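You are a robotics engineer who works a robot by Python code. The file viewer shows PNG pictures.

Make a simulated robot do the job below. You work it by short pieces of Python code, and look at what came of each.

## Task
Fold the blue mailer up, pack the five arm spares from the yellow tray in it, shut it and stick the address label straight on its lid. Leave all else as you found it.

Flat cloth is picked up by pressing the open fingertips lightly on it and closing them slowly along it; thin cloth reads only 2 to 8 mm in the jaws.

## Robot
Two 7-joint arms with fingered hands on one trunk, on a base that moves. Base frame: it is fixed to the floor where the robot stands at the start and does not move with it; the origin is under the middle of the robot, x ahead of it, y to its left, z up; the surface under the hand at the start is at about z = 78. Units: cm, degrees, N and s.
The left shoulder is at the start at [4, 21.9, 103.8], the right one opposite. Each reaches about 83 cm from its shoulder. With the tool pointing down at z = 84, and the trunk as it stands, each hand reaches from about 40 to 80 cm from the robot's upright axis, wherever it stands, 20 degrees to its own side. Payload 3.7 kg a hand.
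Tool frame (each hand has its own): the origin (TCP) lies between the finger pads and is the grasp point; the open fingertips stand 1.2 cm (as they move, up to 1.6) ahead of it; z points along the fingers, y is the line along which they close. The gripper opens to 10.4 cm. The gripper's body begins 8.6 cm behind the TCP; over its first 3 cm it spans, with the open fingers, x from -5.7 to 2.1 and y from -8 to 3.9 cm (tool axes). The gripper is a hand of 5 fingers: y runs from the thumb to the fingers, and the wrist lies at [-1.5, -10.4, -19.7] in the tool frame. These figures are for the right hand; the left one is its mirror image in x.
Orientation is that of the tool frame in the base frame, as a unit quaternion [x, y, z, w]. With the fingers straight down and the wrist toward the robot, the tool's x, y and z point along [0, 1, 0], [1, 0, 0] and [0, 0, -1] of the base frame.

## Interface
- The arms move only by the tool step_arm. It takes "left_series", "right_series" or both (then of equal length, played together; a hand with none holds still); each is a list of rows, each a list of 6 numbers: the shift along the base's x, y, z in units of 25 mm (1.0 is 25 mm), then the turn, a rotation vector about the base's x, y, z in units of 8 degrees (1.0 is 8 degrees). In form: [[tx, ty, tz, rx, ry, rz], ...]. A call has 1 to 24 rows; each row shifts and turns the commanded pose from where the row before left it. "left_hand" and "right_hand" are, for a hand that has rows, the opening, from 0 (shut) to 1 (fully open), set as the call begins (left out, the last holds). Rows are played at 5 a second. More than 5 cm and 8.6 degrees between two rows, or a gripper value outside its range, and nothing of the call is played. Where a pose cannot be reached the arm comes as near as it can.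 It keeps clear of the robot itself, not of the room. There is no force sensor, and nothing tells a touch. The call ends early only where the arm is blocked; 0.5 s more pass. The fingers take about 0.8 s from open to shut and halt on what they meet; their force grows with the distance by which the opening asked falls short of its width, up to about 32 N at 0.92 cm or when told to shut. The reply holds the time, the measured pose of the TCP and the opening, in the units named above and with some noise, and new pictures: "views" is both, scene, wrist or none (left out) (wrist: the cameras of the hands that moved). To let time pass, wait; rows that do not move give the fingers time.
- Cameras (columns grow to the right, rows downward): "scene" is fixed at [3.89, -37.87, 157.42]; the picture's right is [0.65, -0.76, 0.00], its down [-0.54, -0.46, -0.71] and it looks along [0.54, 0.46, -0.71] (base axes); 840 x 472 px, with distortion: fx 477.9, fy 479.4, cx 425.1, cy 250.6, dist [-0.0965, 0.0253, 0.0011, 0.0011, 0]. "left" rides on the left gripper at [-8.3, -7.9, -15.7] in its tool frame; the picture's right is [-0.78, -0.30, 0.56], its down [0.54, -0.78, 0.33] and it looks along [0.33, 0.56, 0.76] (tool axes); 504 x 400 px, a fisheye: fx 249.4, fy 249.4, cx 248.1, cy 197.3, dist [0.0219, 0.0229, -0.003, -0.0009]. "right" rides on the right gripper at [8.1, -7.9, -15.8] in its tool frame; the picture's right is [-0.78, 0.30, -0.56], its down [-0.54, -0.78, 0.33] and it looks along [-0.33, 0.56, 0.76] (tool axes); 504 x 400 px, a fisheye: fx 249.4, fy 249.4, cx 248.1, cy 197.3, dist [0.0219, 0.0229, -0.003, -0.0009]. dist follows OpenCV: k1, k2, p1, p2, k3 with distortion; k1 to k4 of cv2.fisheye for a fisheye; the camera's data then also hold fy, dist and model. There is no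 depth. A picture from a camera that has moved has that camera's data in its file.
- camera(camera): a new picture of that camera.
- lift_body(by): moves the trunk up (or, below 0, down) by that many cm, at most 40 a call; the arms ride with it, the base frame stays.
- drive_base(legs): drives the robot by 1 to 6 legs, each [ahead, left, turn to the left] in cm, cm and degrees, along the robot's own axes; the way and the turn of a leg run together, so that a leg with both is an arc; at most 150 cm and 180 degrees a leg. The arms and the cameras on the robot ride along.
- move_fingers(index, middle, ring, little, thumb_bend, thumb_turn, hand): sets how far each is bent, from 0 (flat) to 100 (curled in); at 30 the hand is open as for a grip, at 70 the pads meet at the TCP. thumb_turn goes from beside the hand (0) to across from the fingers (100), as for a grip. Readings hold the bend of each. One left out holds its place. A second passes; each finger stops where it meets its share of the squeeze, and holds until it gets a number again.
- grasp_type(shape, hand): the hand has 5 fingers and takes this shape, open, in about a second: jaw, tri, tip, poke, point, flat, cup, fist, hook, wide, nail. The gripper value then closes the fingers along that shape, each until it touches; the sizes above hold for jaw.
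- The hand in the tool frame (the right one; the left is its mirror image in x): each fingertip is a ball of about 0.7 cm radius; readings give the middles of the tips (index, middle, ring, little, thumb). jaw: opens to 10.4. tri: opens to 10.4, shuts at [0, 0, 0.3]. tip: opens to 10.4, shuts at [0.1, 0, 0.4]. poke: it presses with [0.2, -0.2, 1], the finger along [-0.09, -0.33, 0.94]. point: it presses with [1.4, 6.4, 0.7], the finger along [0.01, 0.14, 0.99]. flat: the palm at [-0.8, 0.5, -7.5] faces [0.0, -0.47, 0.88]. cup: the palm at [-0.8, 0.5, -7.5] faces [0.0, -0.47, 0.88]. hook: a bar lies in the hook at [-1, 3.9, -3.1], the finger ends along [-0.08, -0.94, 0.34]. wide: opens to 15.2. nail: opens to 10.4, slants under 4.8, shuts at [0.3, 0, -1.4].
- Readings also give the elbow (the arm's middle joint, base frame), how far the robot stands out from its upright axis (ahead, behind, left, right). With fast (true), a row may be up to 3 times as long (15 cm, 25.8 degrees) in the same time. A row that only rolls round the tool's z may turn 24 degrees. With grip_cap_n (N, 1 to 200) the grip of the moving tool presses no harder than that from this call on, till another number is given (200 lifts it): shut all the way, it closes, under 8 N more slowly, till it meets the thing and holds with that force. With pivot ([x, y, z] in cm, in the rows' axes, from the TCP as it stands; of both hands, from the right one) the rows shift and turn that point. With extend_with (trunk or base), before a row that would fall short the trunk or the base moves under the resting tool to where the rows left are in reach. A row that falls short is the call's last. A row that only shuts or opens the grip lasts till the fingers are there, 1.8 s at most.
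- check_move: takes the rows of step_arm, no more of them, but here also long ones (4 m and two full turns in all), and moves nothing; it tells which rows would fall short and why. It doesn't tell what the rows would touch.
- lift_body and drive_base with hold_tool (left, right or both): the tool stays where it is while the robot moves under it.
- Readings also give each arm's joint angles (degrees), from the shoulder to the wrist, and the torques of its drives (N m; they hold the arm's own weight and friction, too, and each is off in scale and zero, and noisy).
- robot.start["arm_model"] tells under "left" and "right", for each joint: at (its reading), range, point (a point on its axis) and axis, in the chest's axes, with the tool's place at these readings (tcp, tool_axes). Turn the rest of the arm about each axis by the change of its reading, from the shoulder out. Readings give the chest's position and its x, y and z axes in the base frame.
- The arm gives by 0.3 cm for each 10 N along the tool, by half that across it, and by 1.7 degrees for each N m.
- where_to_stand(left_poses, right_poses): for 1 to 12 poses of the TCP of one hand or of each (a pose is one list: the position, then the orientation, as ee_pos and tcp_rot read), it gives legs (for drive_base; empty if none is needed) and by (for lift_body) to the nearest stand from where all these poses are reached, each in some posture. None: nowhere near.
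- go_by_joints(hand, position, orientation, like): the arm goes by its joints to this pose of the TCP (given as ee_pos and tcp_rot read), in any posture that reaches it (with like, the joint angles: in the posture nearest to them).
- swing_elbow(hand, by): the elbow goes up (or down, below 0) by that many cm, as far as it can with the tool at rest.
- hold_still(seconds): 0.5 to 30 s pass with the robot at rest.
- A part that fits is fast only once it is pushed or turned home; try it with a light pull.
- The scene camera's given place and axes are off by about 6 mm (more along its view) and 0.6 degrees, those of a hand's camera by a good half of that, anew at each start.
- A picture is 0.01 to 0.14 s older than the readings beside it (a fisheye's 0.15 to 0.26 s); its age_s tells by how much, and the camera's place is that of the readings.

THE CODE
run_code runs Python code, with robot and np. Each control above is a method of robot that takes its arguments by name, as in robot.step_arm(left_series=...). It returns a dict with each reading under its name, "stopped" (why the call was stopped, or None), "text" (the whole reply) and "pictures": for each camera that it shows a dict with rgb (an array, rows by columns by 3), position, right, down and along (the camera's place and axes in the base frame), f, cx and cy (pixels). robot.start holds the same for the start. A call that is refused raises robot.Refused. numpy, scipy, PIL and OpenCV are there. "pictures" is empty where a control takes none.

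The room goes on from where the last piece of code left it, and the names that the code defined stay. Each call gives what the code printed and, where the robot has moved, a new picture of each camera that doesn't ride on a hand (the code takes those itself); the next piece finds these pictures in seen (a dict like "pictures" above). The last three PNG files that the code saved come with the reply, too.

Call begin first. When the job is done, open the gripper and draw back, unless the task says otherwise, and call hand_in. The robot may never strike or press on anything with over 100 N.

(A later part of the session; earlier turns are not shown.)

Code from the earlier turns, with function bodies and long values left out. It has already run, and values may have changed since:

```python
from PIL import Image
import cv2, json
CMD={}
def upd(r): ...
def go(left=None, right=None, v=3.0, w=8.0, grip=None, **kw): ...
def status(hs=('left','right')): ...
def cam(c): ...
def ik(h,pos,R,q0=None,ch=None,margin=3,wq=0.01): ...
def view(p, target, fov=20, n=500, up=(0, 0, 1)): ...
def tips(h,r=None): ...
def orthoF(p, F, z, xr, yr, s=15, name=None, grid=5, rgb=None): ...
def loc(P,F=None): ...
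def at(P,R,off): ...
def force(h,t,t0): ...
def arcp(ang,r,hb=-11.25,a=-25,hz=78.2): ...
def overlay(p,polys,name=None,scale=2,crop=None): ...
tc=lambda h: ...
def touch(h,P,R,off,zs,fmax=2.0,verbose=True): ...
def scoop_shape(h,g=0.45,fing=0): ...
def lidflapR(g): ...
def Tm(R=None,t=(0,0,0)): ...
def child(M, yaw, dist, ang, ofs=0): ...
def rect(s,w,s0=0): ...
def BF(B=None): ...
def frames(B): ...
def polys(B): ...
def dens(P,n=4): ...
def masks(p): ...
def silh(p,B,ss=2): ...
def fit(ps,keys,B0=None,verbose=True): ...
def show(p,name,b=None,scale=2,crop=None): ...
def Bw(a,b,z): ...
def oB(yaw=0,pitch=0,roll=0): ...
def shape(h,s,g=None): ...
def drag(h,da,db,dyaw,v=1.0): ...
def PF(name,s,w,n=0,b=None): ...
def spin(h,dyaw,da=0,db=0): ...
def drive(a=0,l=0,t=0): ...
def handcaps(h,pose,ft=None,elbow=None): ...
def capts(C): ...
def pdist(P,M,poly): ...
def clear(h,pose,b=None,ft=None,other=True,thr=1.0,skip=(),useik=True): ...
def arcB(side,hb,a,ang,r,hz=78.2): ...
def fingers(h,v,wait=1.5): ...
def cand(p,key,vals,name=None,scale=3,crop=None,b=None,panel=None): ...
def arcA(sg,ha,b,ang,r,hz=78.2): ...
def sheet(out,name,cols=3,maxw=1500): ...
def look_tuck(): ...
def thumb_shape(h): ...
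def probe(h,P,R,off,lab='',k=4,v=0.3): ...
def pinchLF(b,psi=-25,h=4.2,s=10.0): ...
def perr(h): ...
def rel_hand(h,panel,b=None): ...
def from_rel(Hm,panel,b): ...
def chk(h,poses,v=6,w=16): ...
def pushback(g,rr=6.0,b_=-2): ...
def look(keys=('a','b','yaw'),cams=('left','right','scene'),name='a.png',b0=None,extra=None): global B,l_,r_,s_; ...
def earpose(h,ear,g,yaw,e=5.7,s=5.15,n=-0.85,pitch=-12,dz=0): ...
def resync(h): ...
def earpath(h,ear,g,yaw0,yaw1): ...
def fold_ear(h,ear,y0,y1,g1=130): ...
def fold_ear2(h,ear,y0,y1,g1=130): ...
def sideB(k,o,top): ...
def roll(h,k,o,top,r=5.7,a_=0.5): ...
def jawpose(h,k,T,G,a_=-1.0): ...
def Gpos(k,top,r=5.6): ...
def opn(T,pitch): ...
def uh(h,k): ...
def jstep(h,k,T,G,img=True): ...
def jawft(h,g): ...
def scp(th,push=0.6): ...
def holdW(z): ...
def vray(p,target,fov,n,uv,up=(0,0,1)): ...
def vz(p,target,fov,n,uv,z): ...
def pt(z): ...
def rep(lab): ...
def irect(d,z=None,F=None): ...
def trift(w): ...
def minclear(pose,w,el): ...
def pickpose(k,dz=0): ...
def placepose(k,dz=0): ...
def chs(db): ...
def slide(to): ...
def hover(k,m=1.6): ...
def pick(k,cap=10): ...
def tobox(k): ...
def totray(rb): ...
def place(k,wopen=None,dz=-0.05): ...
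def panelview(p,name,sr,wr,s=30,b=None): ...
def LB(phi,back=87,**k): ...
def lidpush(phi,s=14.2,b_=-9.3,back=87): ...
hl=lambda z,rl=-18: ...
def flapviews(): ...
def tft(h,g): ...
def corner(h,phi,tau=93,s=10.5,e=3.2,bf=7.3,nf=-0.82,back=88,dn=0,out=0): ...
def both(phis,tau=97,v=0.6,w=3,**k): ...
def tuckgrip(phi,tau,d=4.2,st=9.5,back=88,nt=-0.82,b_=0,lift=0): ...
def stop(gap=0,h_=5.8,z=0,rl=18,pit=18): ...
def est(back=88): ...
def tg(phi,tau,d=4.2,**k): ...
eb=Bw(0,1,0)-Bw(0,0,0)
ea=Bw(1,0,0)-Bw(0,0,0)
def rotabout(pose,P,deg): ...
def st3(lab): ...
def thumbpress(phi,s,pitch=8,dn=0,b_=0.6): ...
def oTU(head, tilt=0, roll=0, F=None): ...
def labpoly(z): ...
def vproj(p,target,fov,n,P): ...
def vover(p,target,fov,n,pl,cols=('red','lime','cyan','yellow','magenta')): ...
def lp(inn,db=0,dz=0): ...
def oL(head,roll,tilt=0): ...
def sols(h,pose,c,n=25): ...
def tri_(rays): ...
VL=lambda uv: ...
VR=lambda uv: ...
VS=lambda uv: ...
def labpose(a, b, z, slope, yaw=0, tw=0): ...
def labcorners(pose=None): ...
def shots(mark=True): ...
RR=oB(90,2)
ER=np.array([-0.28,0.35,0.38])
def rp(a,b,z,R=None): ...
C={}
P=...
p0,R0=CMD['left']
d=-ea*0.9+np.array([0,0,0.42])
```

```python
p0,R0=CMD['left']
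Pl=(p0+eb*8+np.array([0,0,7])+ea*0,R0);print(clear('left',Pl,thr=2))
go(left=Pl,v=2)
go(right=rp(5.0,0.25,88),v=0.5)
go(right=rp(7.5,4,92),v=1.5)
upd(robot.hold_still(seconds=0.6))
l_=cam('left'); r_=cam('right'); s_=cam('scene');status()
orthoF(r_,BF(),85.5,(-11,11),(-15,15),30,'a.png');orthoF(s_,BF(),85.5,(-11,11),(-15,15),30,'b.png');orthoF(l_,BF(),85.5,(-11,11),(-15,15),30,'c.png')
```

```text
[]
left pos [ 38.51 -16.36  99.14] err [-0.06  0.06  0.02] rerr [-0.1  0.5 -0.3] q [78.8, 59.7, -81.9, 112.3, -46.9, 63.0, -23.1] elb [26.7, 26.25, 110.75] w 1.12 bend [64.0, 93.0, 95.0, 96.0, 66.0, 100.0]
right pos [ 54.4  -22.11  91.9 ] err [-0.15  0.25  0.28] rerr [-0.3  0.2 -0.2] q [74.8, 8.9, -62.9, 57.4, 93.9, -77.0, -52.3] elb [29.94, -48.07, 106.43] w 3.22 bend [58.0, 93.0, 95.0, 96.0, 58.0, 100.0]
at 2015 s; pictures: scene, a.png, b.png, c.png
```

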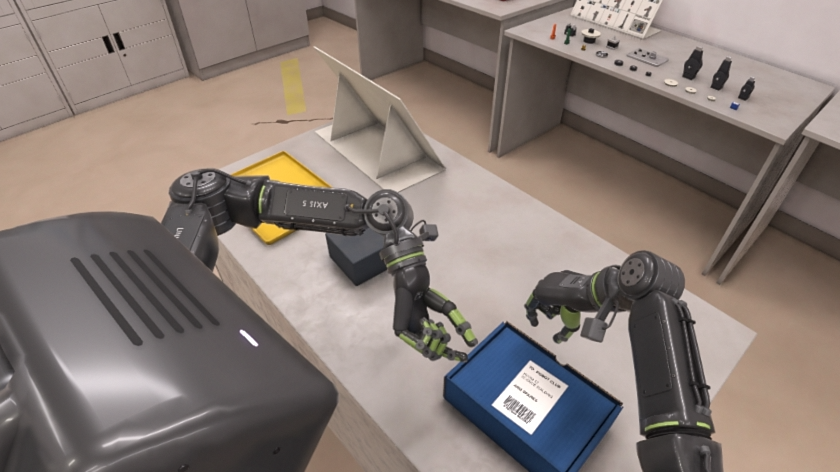

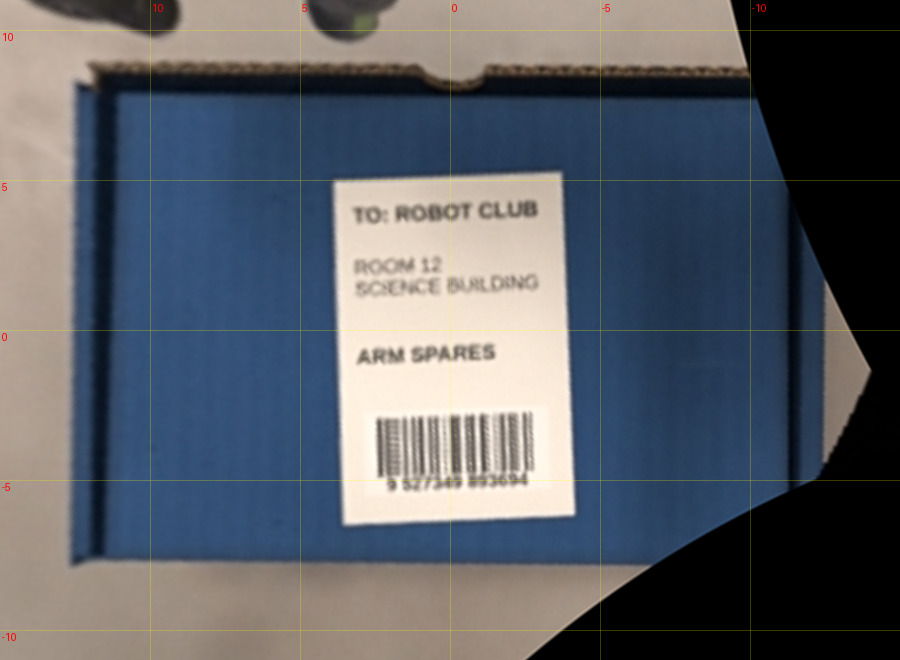

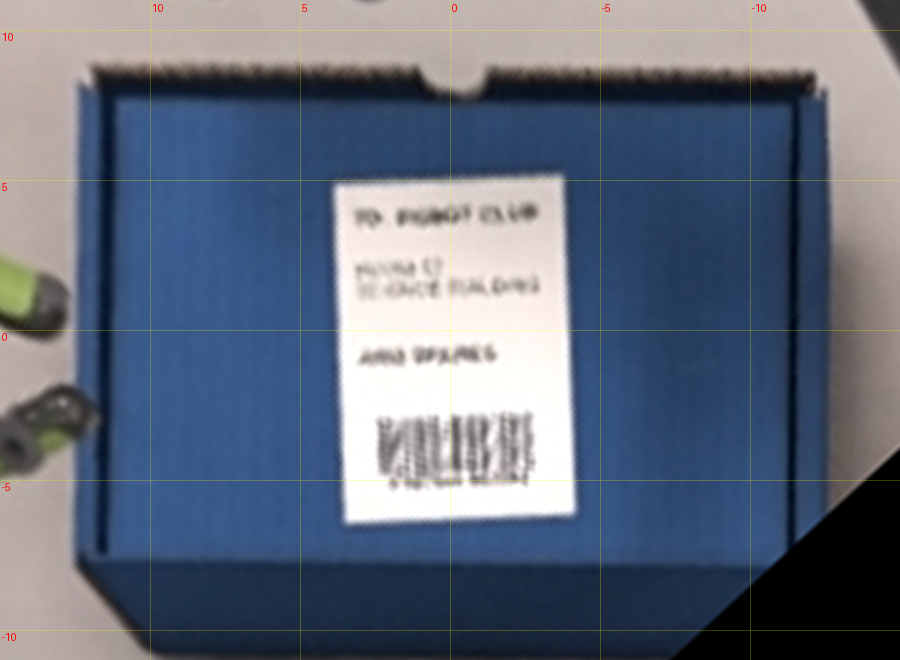

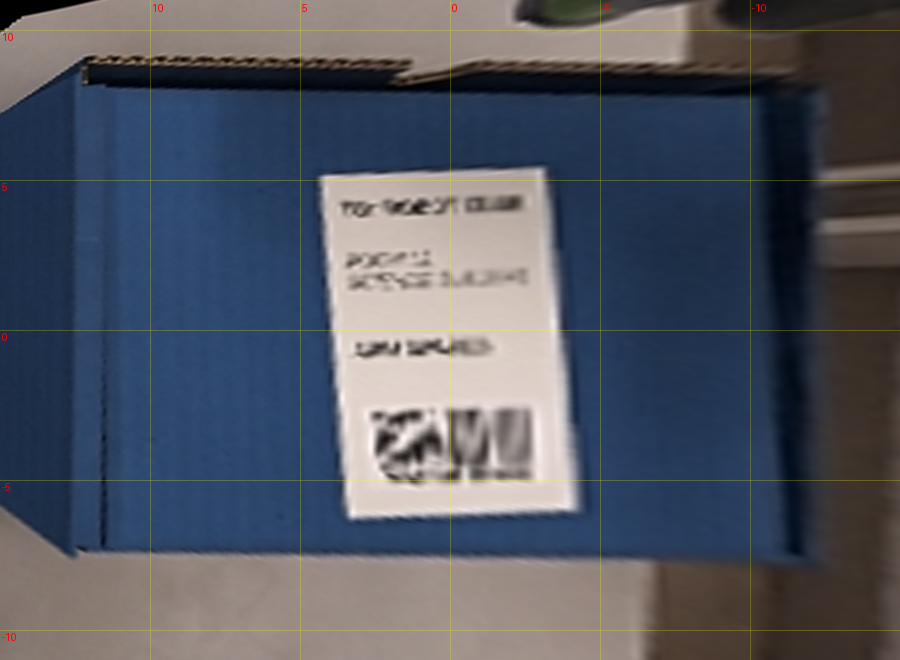

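```python
def quad_lab(p,z=85.5,s=30):
    im=np.array(orthoF(p,BF(),z,(-11,11),(-15,15),s,grid=0)).astype(float)
    g=im[...,0];m=(g>140).astype(np.uint8);m[:int(3.8*s)]=0;m[int(18.3*s):]=0;m[:,:int(9*s)]=0;m[:,int(21*s):]=0
    cs,_=cv2.findContours(m,cv2.RETR_EXTERNAL,cv2.CHAIN_APPROX_NONE);c=max(cs,key=cv2.contourArea)[:,0].astype(float)
    A=11-c[:,1]/s;Bb=15-c[:,0]/s;ca,cb=(A.max()+A.min())/2,(Bb.max()+Bb.min())/2;o={}
    for k,sel,x,y in (('far',(A>ca+4.8)&(abs(Bb-cb)<3),Bb,A),('near',(A<ca-4.8)&(abs(Bb-cb)<3),Bb,A),('left',(Bb>cb+3)&(abs(A-ca)<4.7),A,Bb),('right',(Bb<cb-3)&(abs(A-ca)<4.7),A,Bb)):
        k1,k0=np.polyfit(x[sel],y[sel],1);o[k]=(round(float(k0),2),round(float(np.degrees(np.arctan(k1))*(-1 if k in('far','near') else 1)),2))
    # lid front edge and hinge edge
    bl=im[...,2]-im[...,0];us=np.arange(int(6*s),int(24*s),3)
    for k,v0,v1,sg,ch in (('lidfront',int(2.7*s),int(3.9*s),1,im[...,2]),('hinge',int(18*s),int(19.4*s),-1,bl)):
        G=cv2.GaussianBlur(ch,(0,0),2);D=sg*np.gradient(G,axis=0)[v0:v1,us];vv=D.argmax(0)+v0;x=15-us/s;y=11-vv/s;ok=(abs(x)>1.8)&(D.max(0)>0.5*np.median(D.max(0)))
        for _ in range(3):
            k1,k0=np.polyfit(x[ok],y[ok],1);ok=ok&(abs(y-k1*x-k0)<0.15)
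        o[k]=(round(float(k0),2),round(float(-np.degrees(np.arctan(k1))),2))
    return o
print(quad_lab(r_));print(quad_lab(s_))
go(right=rp(-0.6,-0.15,89),v=1.5,grip={'right':0.4})
upd(robot.hold_still(seconds=0.8));print(loc(tips('right'),BF()).round(2)[[0,4]],perr('right'))
print(clear('right',rp(-0.6,-0.15,87),skip=('lid',)))
```

```text
{'far': (5.1, 2.08), 'near': (-6.33, 2.38), 'left': (3.75, 1.51), 'right': (-3.9, 2.33), 'lidfront': (7.79, -0.49), 'hinge': (-7.75, -0.47)}
{'far': (4.99, 1.95), 'near': (-6.29, 2.27), 'left': (3.73, 1.79), 'right': (-3.94, 2.3), 'lidfront': (7.62, -0.53), 'hinge': (-7.69, -0.55)}
[[-0.47  2.41 88.51]
 [-0.46 -3.33 88.47]] [-0.15  0.1   0.22]
[]
at 2018 s; pictures: scene
```

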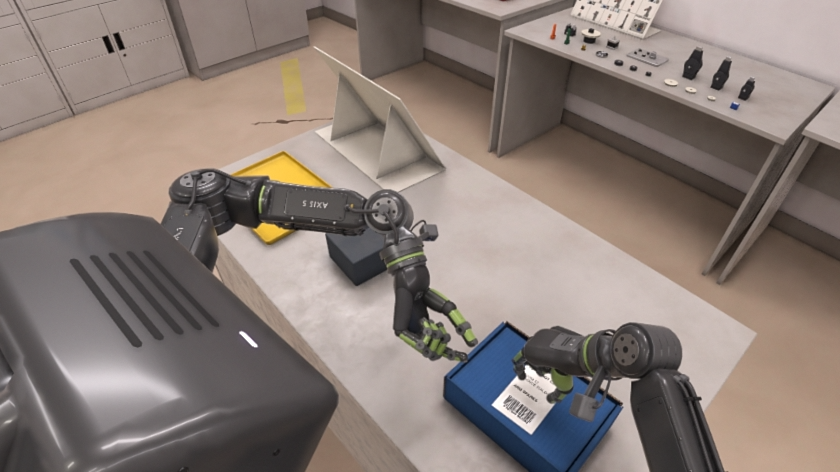

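```python
go(right=rp(-0.7,0.2,87.7),v=0.6)
z=87.7;e0=None
for i in range(14):
    z-=0.1;go(right=rp(-0.7,0.2,z),v=0.3)
    e=perr('right');T=loc(tips('right'),BF());print(round(z,2),e,T[[0,4]].round(2).tolist())
    if i==1: e0=e[2]
    if e0 is not None and e[2]-e0>0.13: break
r_=cam('right');l_=cam('left');orthoF(r_,BF(),85.5,(-11,11),(-15,15),30,'a.png');Image.fromarray(view(l_,Bw(-0.6,0,86),35,800)).save('b.png')
```

```text
87.6 [-0.31  0.18  0.2 ] [[-0.74, 2.85, 87.09], [-0.72, -2.89, 87.05]]
87.5 [-0.17  0.14  0.24] [[-0.6, 2.82, 87.03], [-0.59, -2.92, 86.99]]
87.4 [-0.07  0.22  0.27] [[-0.5, 2.89, 86.96], [-0.48, -2.86, 86.92]]
87.3 [-0.16  0.14  0.31] [[-0.59, 2.82, 86.9], [-0.58, -2.92, 86.86]]
87.2 [-0.13  0.05  0.26] [[-0.56, 2.72, 86.76], [-0.54, -3.02, 86.72]]
87.1 [-0.11  0.05  0.25] [[-0.54, 2.72, 86.64], [-0.52, -3.02, 86.6]]
87.0 [-0.16  0.23  0.29] [[-0.59, 2.9, 86.59], [-0.57, -2.84, 86.55]]
86.9 [-0.05  0.24  0.12] [[-0.48, 2.92, 86.31], [-0.47, -2.82, 86.27]]
86.8 [-0.11  0.15  0.23] [[-0.57, 2.78, 86.37], [-0.53, -2.96, 86.34]]
86.7 [-0.09  0.15  0.42] [[-0.53, 2.82, 86.41], [-0.5, -2.92, 86.38]]
at 2034 s; pictures: scene, a.png, b.png
```

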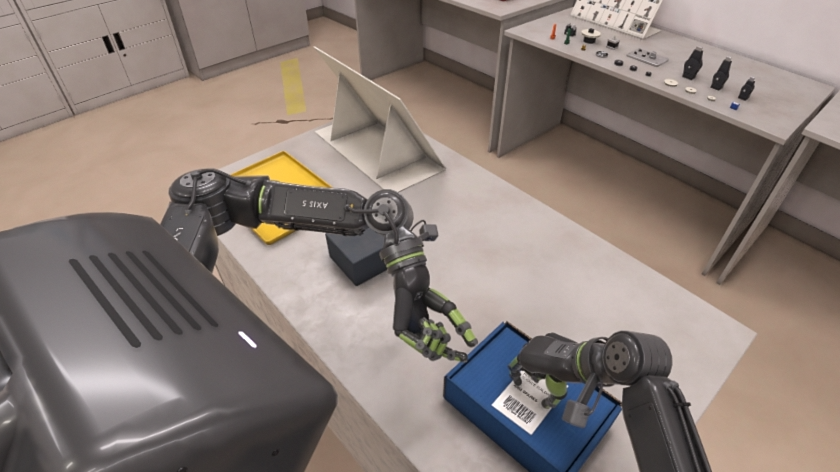

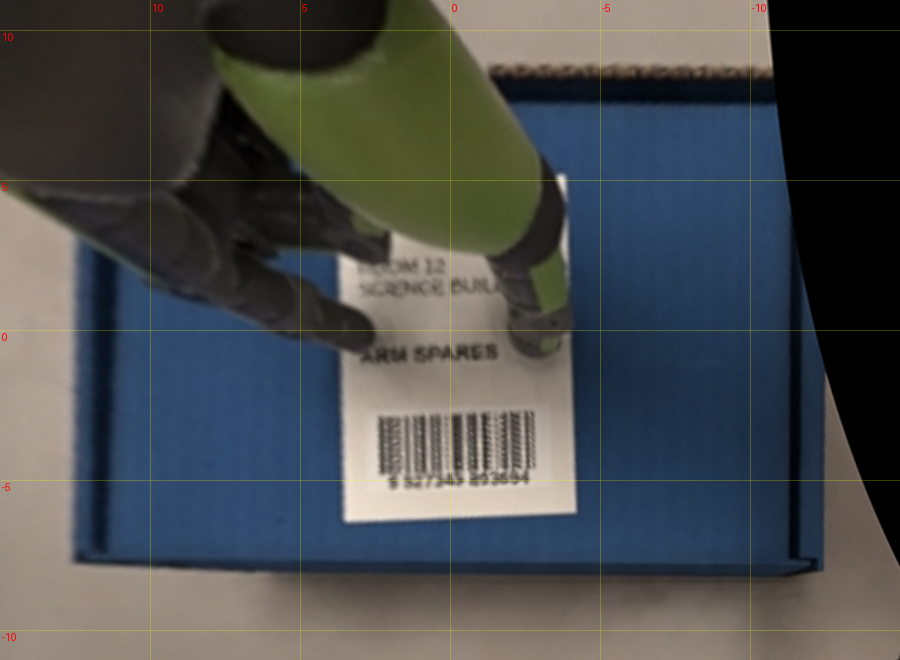

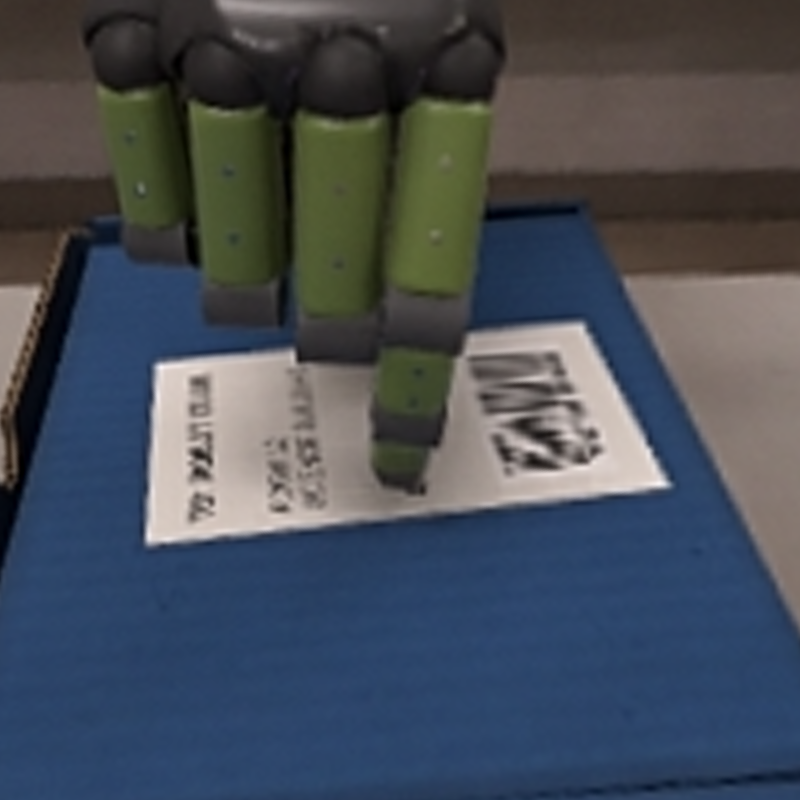

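```python
def ang_near(p,z=85.5,s=30):
    im=np.array(orthoF(p,BF(),z,(-11,11),(-15,15),s,grid=0)).astype(float);o={}
    for k,us,v0,v1,ch in (('near',np.arange(int(12.2*s),int(18.4*s),2),int(16.2*s),int(18.1*s),im[...,0]),('hinge',np.arange(int(5*s),int(25*s),3),int(18*s),int(19.4*s),im[...,2]-im[...,0])):
        G=cv2.GaussianBlur(ch,(0,0),2);D=-np.gradient(G,axis=0)[v0:v1,us];vv=D.argmax(0)+v0;x=15-us/s;y=11-vv/s;ok=(D.max(0)>0.5*np.median(D.max(0)))&(abs(y-np.median(y))<0.4)
        for _ in range(3):
            k1,k0=np.polyfit(x[ok],y[ok],1);ok=ok&(abs(y-k1*x-k0)<0.15)
        o[k]=(round(float(k0),2),round(float(-np.degrees(np.arctan(k1))),2))
    return o
print(ang_near(r_),ang_near(cam('scene')))
go(right=rp(-0.2,0.2,86.65,oB(90-2.6,2)),v=0.15,w=0.8)
upd(robot.hold_still(seconds=0.6));print(perr('right'),loc(tips('right'),BF())[[0,4]].round(2))
r_=cam('right');l_=cam('left');s_=cam('scene');print(ang_near(r_),ang_near(s_))
orthoF(r_,BF(),85.5,(-11,11),(-15,15),30,'a.png');Image.fromarray(view(l_,Bw(-0.6,0,86),35,800)).save('b.png')
```

```text
{'near': (-6.26, 2.32), 'hinge': (-8.09, -0.82)} {'near': (-6.29, 2.22), 'hinge': (-7.68, -0.56)}
[-0.32  0.13  0.51] [[-0.11  2.79 86.43]
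 [-0.14 -2.91 86.42]]
{'near': (-6.23, 2.39), 'hinge': (-8.06, -0.74)} {'near': (-6.29, 2.25), 'hinge': (-7.68, -0.6)}
at 2037 s; pictures: scene, a.png, b.png
```

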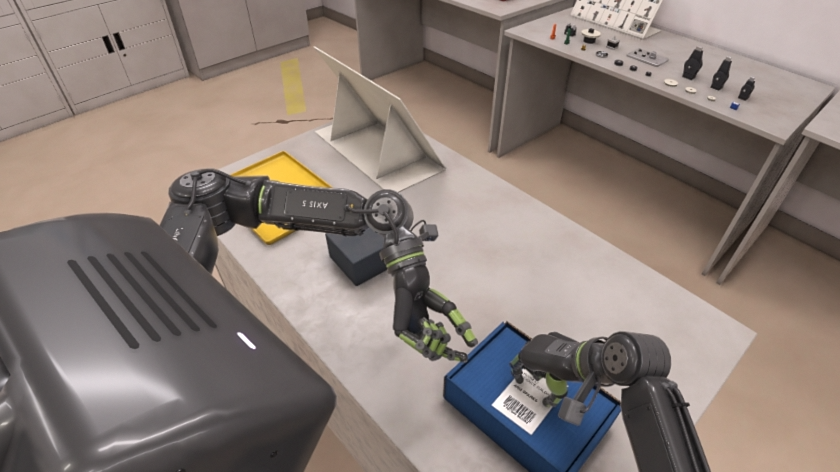

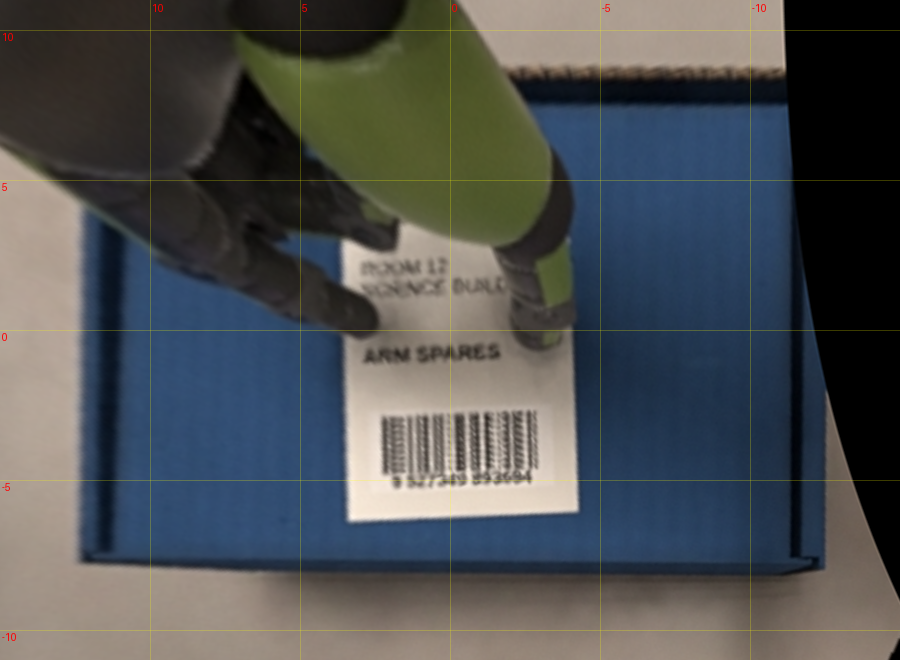

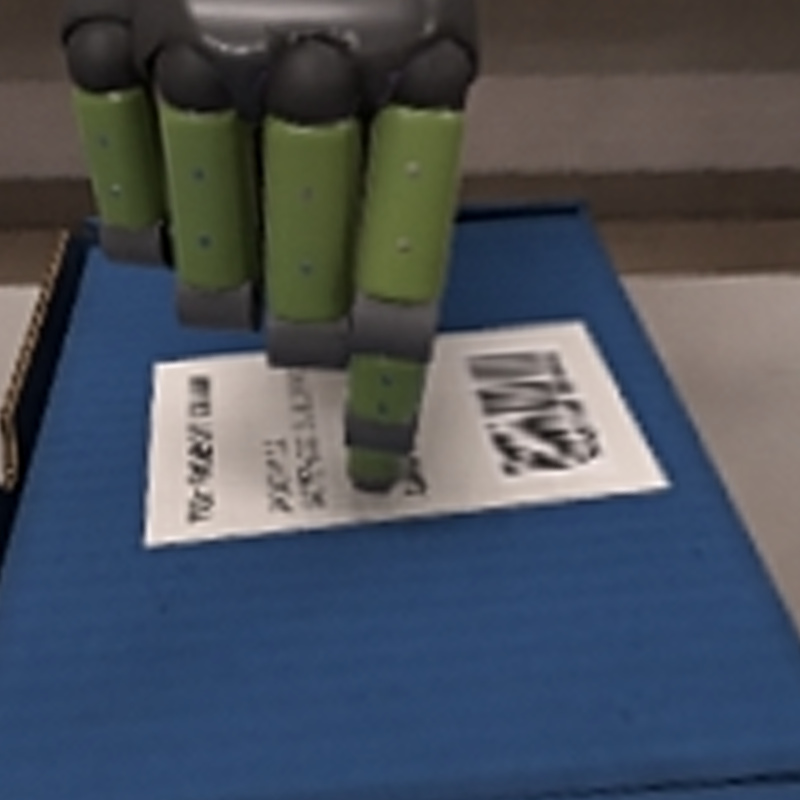

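```python
go(right=rp(-0.2,0.2,88,oB(92,2)),v=0.6)
Rp=oB(92,2)
for a in (-0.7,1.8,4.2,-3.1,-5.5):
    b=-0.1+0.037*a+0.22;zc=86.87-0.03*(a+0.6)
    c=clear('right',rp(a-0.1,b,zc-0.3,Rp),skip=('lid','tuck','back'));
    if c: print(c)
    go(right=rp(a-0.1,b,zc+1.0,Rp),v=1.5)
    go(right=rp(a-0.1,b,zc-0.65,Rp),v=0.4)
    upd(robot.hold_still(seconds=1.2));print(a,perr('right'),loc(tips('right'),BF())[[0,4]].round(2).tolist())
    go(right=rp(a-0.1,b,zc+1.0,Rp),v=0.8)
l_=cam('left');s_=cam('scene');print(ang_near(s_))
Image.fromarray(view(l_,Bw(-0.6,0,86),55,800)).save('b.png')
```

```text
-0.7 [-0.    0.25  0.83] [[-0.63, 2.81, 86.32], [-0.42, -2.83, 86.31]]
1.8 [-0.06 -0.02  0.85] [[1.8, 2.63, 86.27], [2.02, -3.0, 86.24]]
4.2 [-0.07  0.22  0.85] [[4.22, 2.97, 86.13], [4.41, -2.72, 86.13]]
-3.1 [-0.09  0.08  0.84] [[-3.12, 2.54, 86.41], [-2.88, -3.13, 86.38]]
-5.5 [-0.07  0.06  0.88] [[-5.5, 2.45, 86.52], [-5.31, -3.21, 86.48]]
{'near': (-6.29, 2.21), 'hinge': (-7.61, -0.05)}
at 2065 s; pictures: scene, b.png
```

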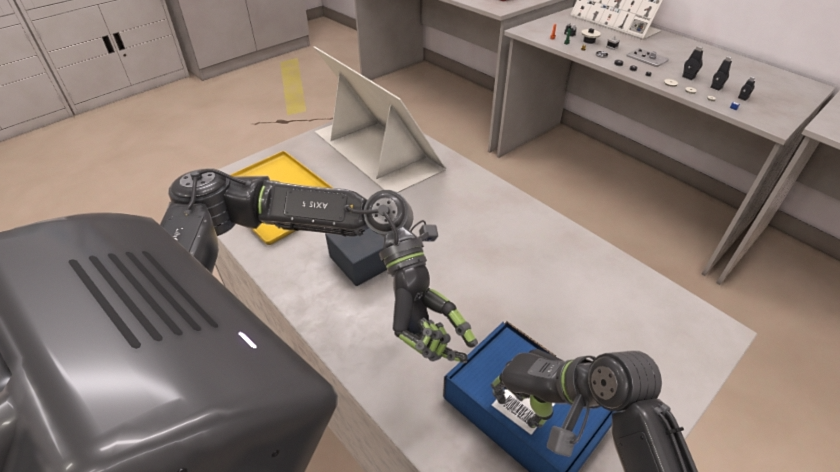

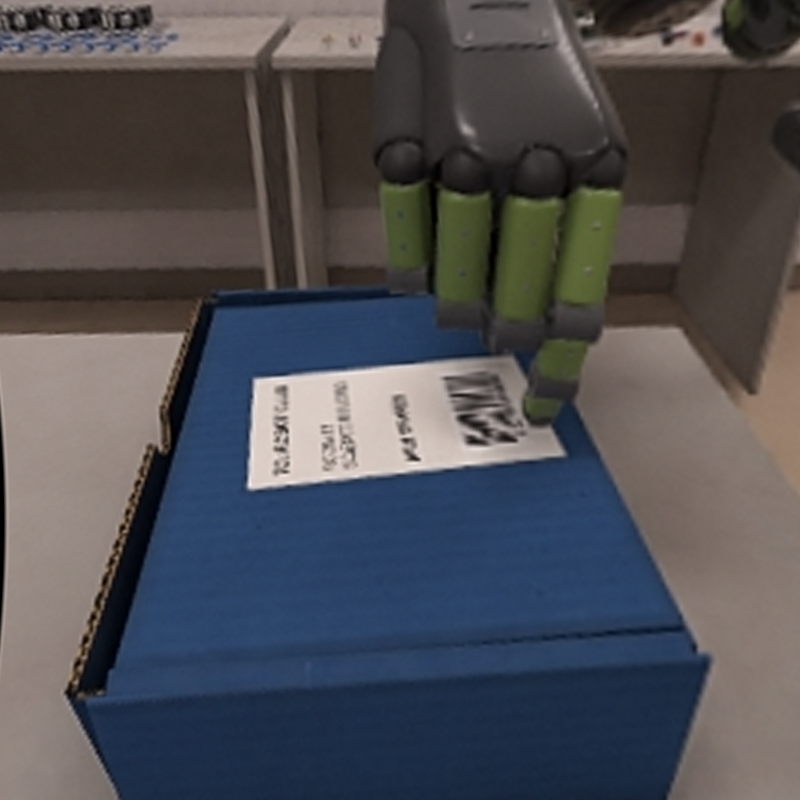

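```python
go(right=rp(-5.3,-0.1,88.6,Rp),v=1,grip={'right':0.05})
upd(robot.hold_still(seconds=0.8));T=loc(tips('right'),BF());print(T[[0,4]].round(2),perr('right'))
dz=(88.6-T[[0,4],2].min())-0.53;db=T[[0,4],1].mean()+0.1;print(dz,db)
for a in (-5.3,-3.0,1.7,4.0,-0.65):
    b=-0.1+0.037*a-db;zc=86.87-0.03*(a+0.6)+dz
    go(right=rp(a-0.1,b,zc+1.0,Rp),v=1.5)
    go(right=rp(a-0.1,b,zc-0.8,Rp),v=0.4)
    upd(robot.hold_still(seconds=1.5));print(a,perr('right'),loc(tips('right'),BF())[[0,4]].round(2).tolist())
    if a!=-0.65: go(right=rp(a-0.1,b,zc+1.0,Rp),v=0.8)
go(right=rp(a-0.1,b,zc-0.3,Rp),v=0.4)
print(ang_near(cam('scene')))
go(right=rp(a+1.1,b,zc-0.33,Rp),v=0.25)
upd(robot.hold_still(seconds=0.6));print(perr('right'),loc(tips('right'),BF())[[0,4]].round(2).tolist())
print(ang_near(cam('scene')))
go(right=rp(a+1.1,b,zc+2,Rp),v=0.8)
go(right=rp(7.5,2,94,Rp),v=2,grip={'right':0.3})
upd(robot.hold_still(seconds=0.6))
l_=cam('left'); r_=cam('right'); s_=cam('scene');status()
print(quad_lab(r_));print(quad_lab(s_))
orthoF(r_,BF(),85.5,(-11,11),(-15,15),30,'a.png');orthoF(s_,BF(),85.5,(-11,11),(-15,15),30,'b.png');Image.fromarray(view(l_,Bw(-0.6,0,86),55,800)).save('c.png')
```

```text
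[[-5.52  0.11 88.27]
 [-5.22 -0.85 88.26]] [-0.19  0.14  0.21]
-0.19175382029020116 -0.26926028395518975
-5.3 [-0.09  0.01  1.23] [[-5.28, 0.7, 86.47], [-5.17, -1.42, 86.63]]
-3.0 [-0.15  0.09  1.22] [[-3.04, 0.86, 86.39], [-2.99, -1.22, 86.46]]
1.7 [-0.03  0.3   1.29] [[1.74, 1.12, 86.38], [1.75, -0.78, 86.4]]
4.0 [-0.06  0.05  0.99] [[4.03, 1.05, 86.0], [4.12, -0.9, 86.08]]
-0.65 [0.05 0.13 1.2 ] [[-0.51, 0.96, 86.37], [-0.37, -1.04, 86.39]]
{'near': (-6.29, 2.29), 'hinge': (-7.68, -0.66)}
[-0.23  0.27  0.74] [[0.38, 1.12, 86.47], [0.51, -0.93, 86.45]]
{'near': (-6.29, 2.26), 'hinge': (-7.68, -0.61)}
left pos [ 38.41 -16.4   99.07] err [-0.16  0.02 -0.05] rerr [-0.1  0.5 -0.3] q [78.7, 59.7, -81.9, 112.4, -46.9, 62.9, -23.1] elb [26.84, 26.4, 110.5] w 1.12 bend [64.0, 93.0, 95.0, 96.0, 66.0, 100.0]
right pos [ 54.33 -24.18  93.73] err [-0.08  0.17  0.11] rerr [-0.2 -0.1  0. ] q [73.7, 9.3, -55.5, 57.9, 90.2, -83.7, -54.2] elb [29.77, -48.57, 106.19] w 3.06 bend [58.0, 93.0, 95.0, 96.0, 58.0, 100.0]
{'far': (5.19, 2.28), 'near': (-6.22, 2.41), 'left': (3.63, 1.45), 'right': (-4.03, 2.18), 'lidfront': (7.9, -0.54), 'hinge': (-7.62, -0.54)}
{'far': (5.01, 2.21), 'near': (-6.3, 2.28), 'left': (3.74, 1.71), 'right': (-3.94, 2.22), 'lidfront': (7.63, -0.55), 'hinge': (-7.69, -0.61)}
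at 2103 s; pictures: scene, a.png, b.png, c.png
```

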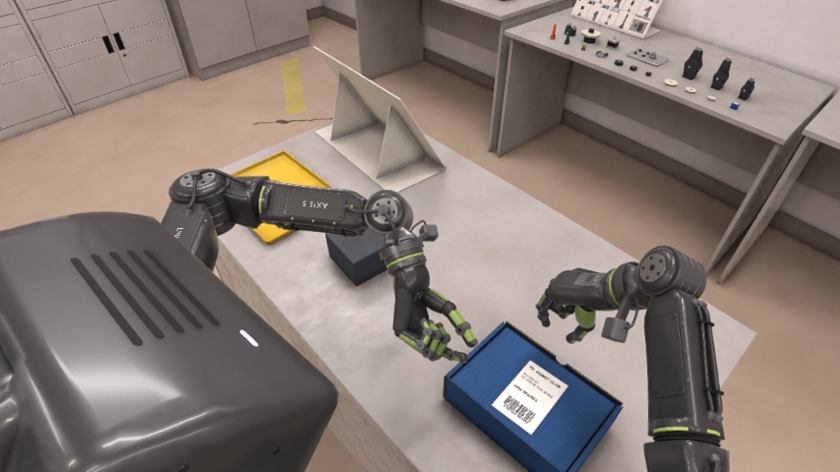

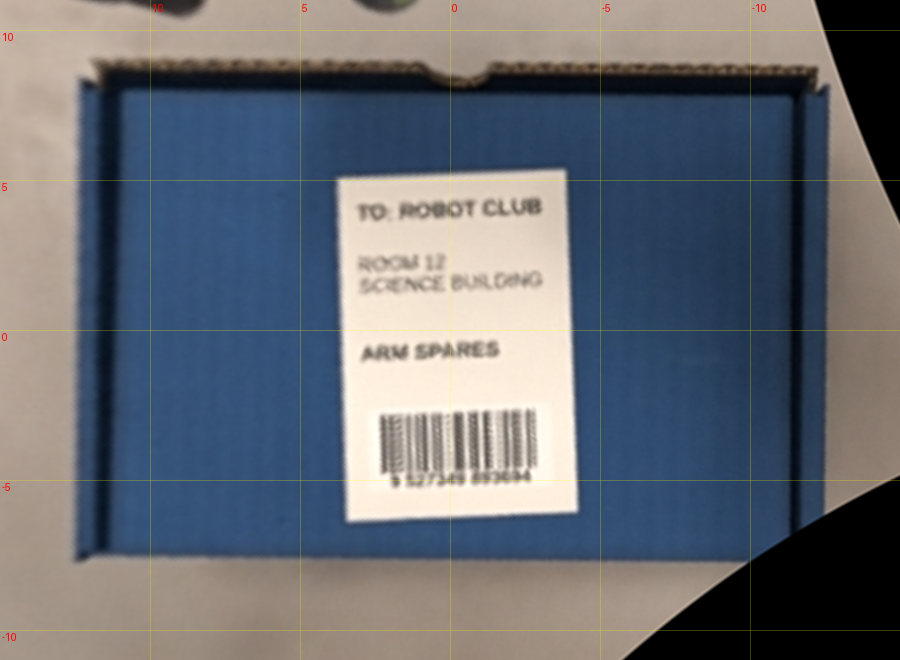

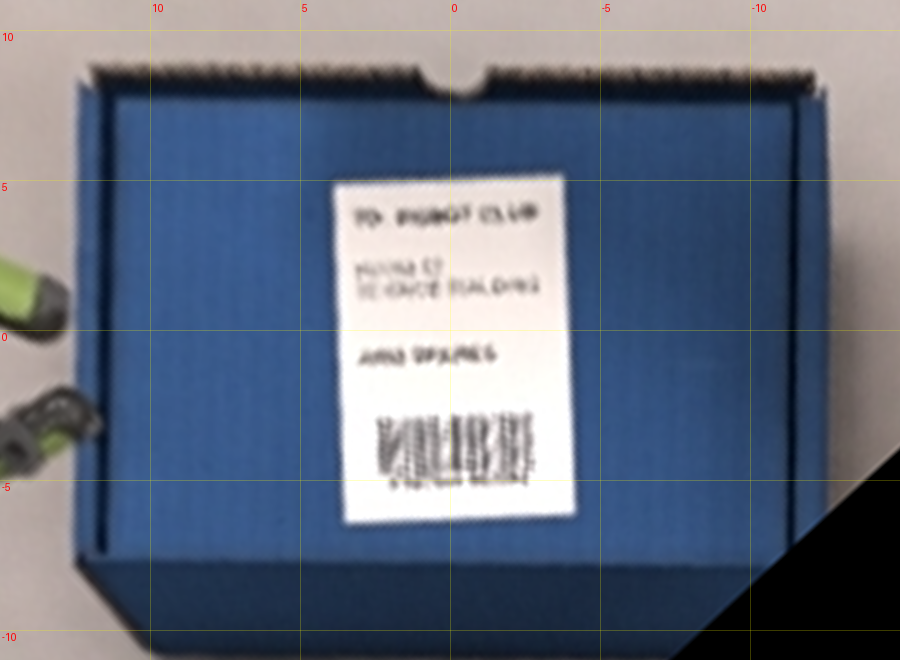

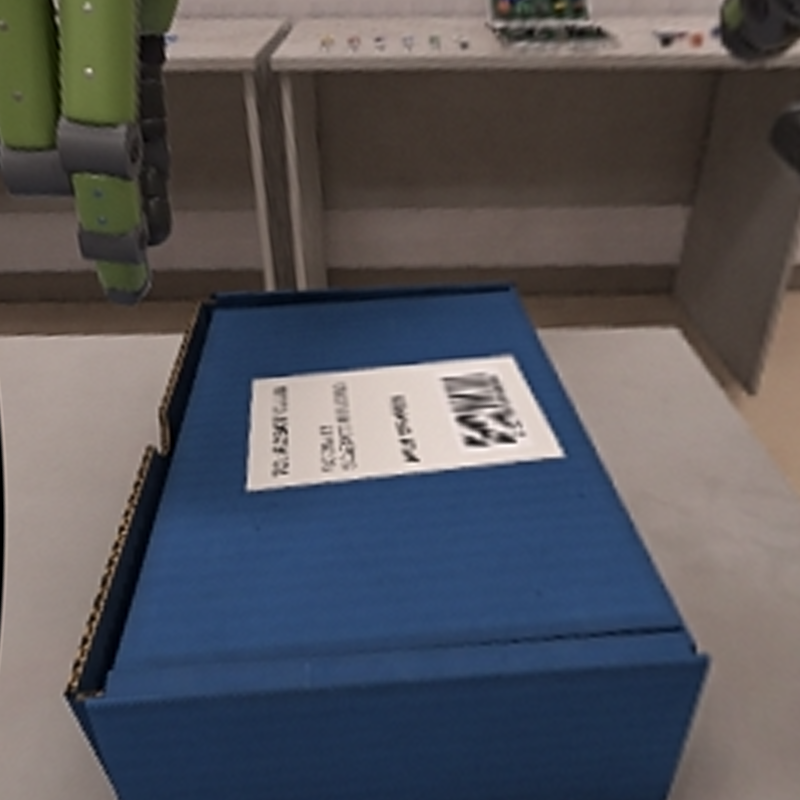

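```python
pl,Rl=CMD['left'];pr,Rr=CMD['right']
PL=(pl+np.array([1,10,10]),Rl);PR=(pr+np.array([-4,-14,13]),Rr)
for h,q in (('left',PL),('right',PR)): print(h,clear(h,q,thr=3),ik(h,*q)[0].round(0) if hasattr(ik(h,*q)[0],'round') else None)
go(left=[(pl+np.array([0,2,6]),Rl),PL],right=[(pr+np.array([0,-2,7]),Rr),PR],v=2)
go(left=PL,right=PR,grip={'left':1.0,'right':1.0},grip_cap_n=200)
upd(robot.hold_still(seconds=8));status()
l_=cam('left'); r_=cam('right'); s_=cam('scene')
print(quad_lab(s_))
Image.fromarray(robot.start['pictures']['scene']['rgb']).save('a.png')
Image.fromarray(view(s_,Bw(0,0,84),24,800)).save('b.png')
Image.fromarray(np.hstack([l_['rgb'],r_['rgb']])).save('c.png')
```

```text
left [] [ 88.  71. -75. 106. -36.  84. -24.]
right [] [  83.   26.  -47.   65.  100. -101.  -53.]
left pos [ 39.51  -6.49 109.15] err [-0.06 -0.07  0.03] rerr [-0.1  0.5 -0.3] q [86.4, 70.8, -72.4, 106.2, -35.9, 84.1, -23.7] elb [22.11, 29.99, 113.78] w 8.94 bend [31.0, 93.0, 95.0, 96.0, 36.0, 98.0]
right pos [ 50.27 -38.16 106.82] err [-0.14  0.19  0.2 ] rerr [-0.2  0.   0. ] q [82.0, 25.1, -45.2, 65.9, 98.7, -102.4, -51.9] elb [27.55, -56.74, 111.36] w 9.63 bend [31.0, 93.0, 95.0, 96.0, 34.0, 98.0]
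{'far': (5.06, 2.27), 'near': (-6.31, 2.29), 'left': (3.75, 1.92), 'right': (-3.96, 1.96), 'lidfront': (7.63, -0.51), 'hinge': (-7.69, -0.62)}
at 2118 s; pictures: scene, a.png, b.png, c.png
```

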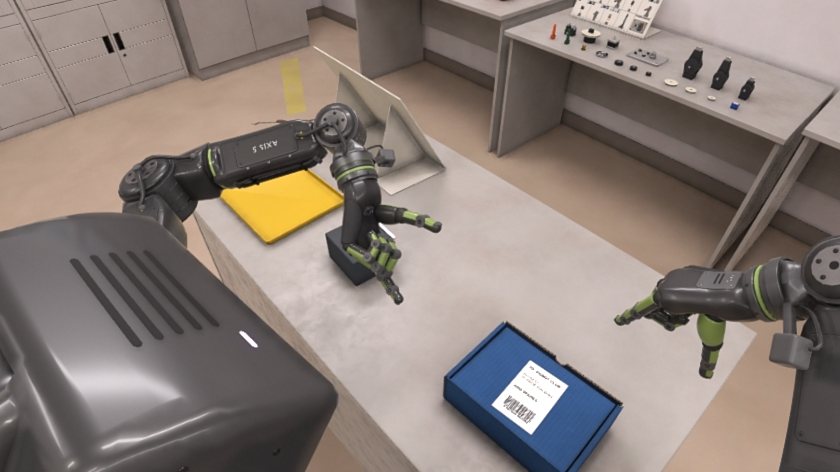

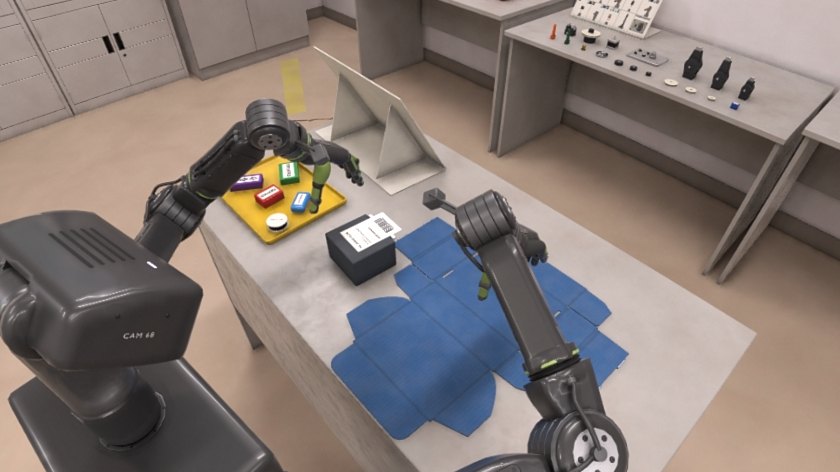

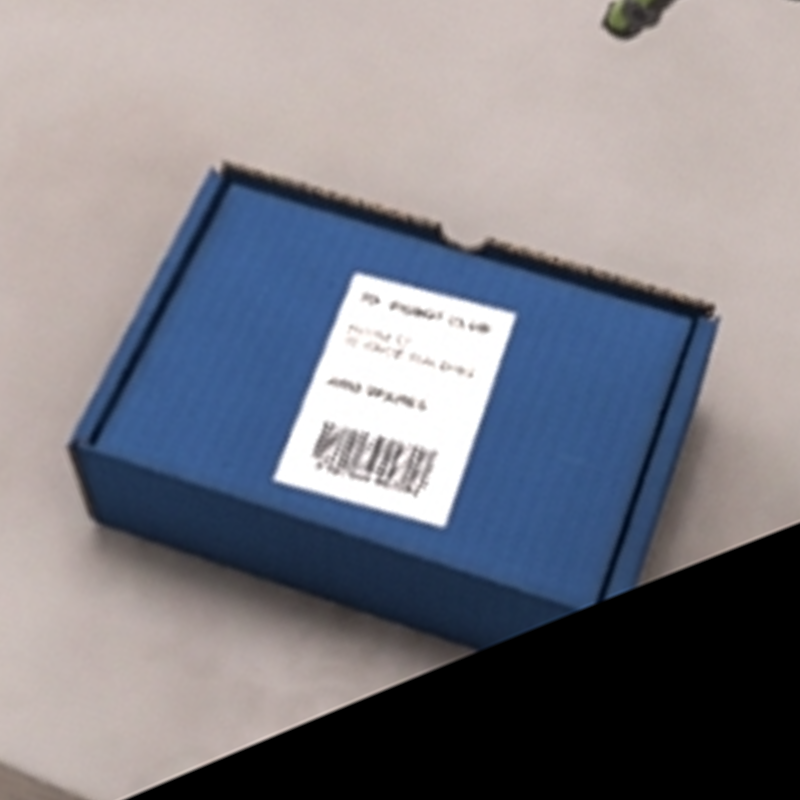

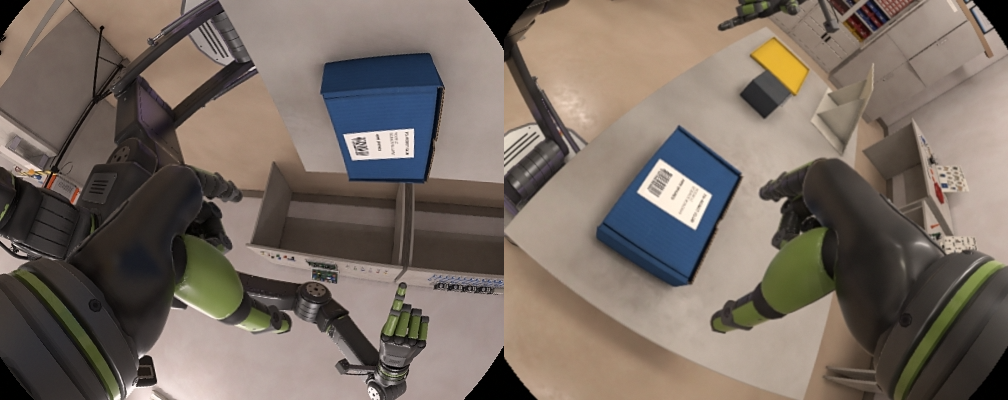

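Request:
hand_in()

```text
Handed in.
```

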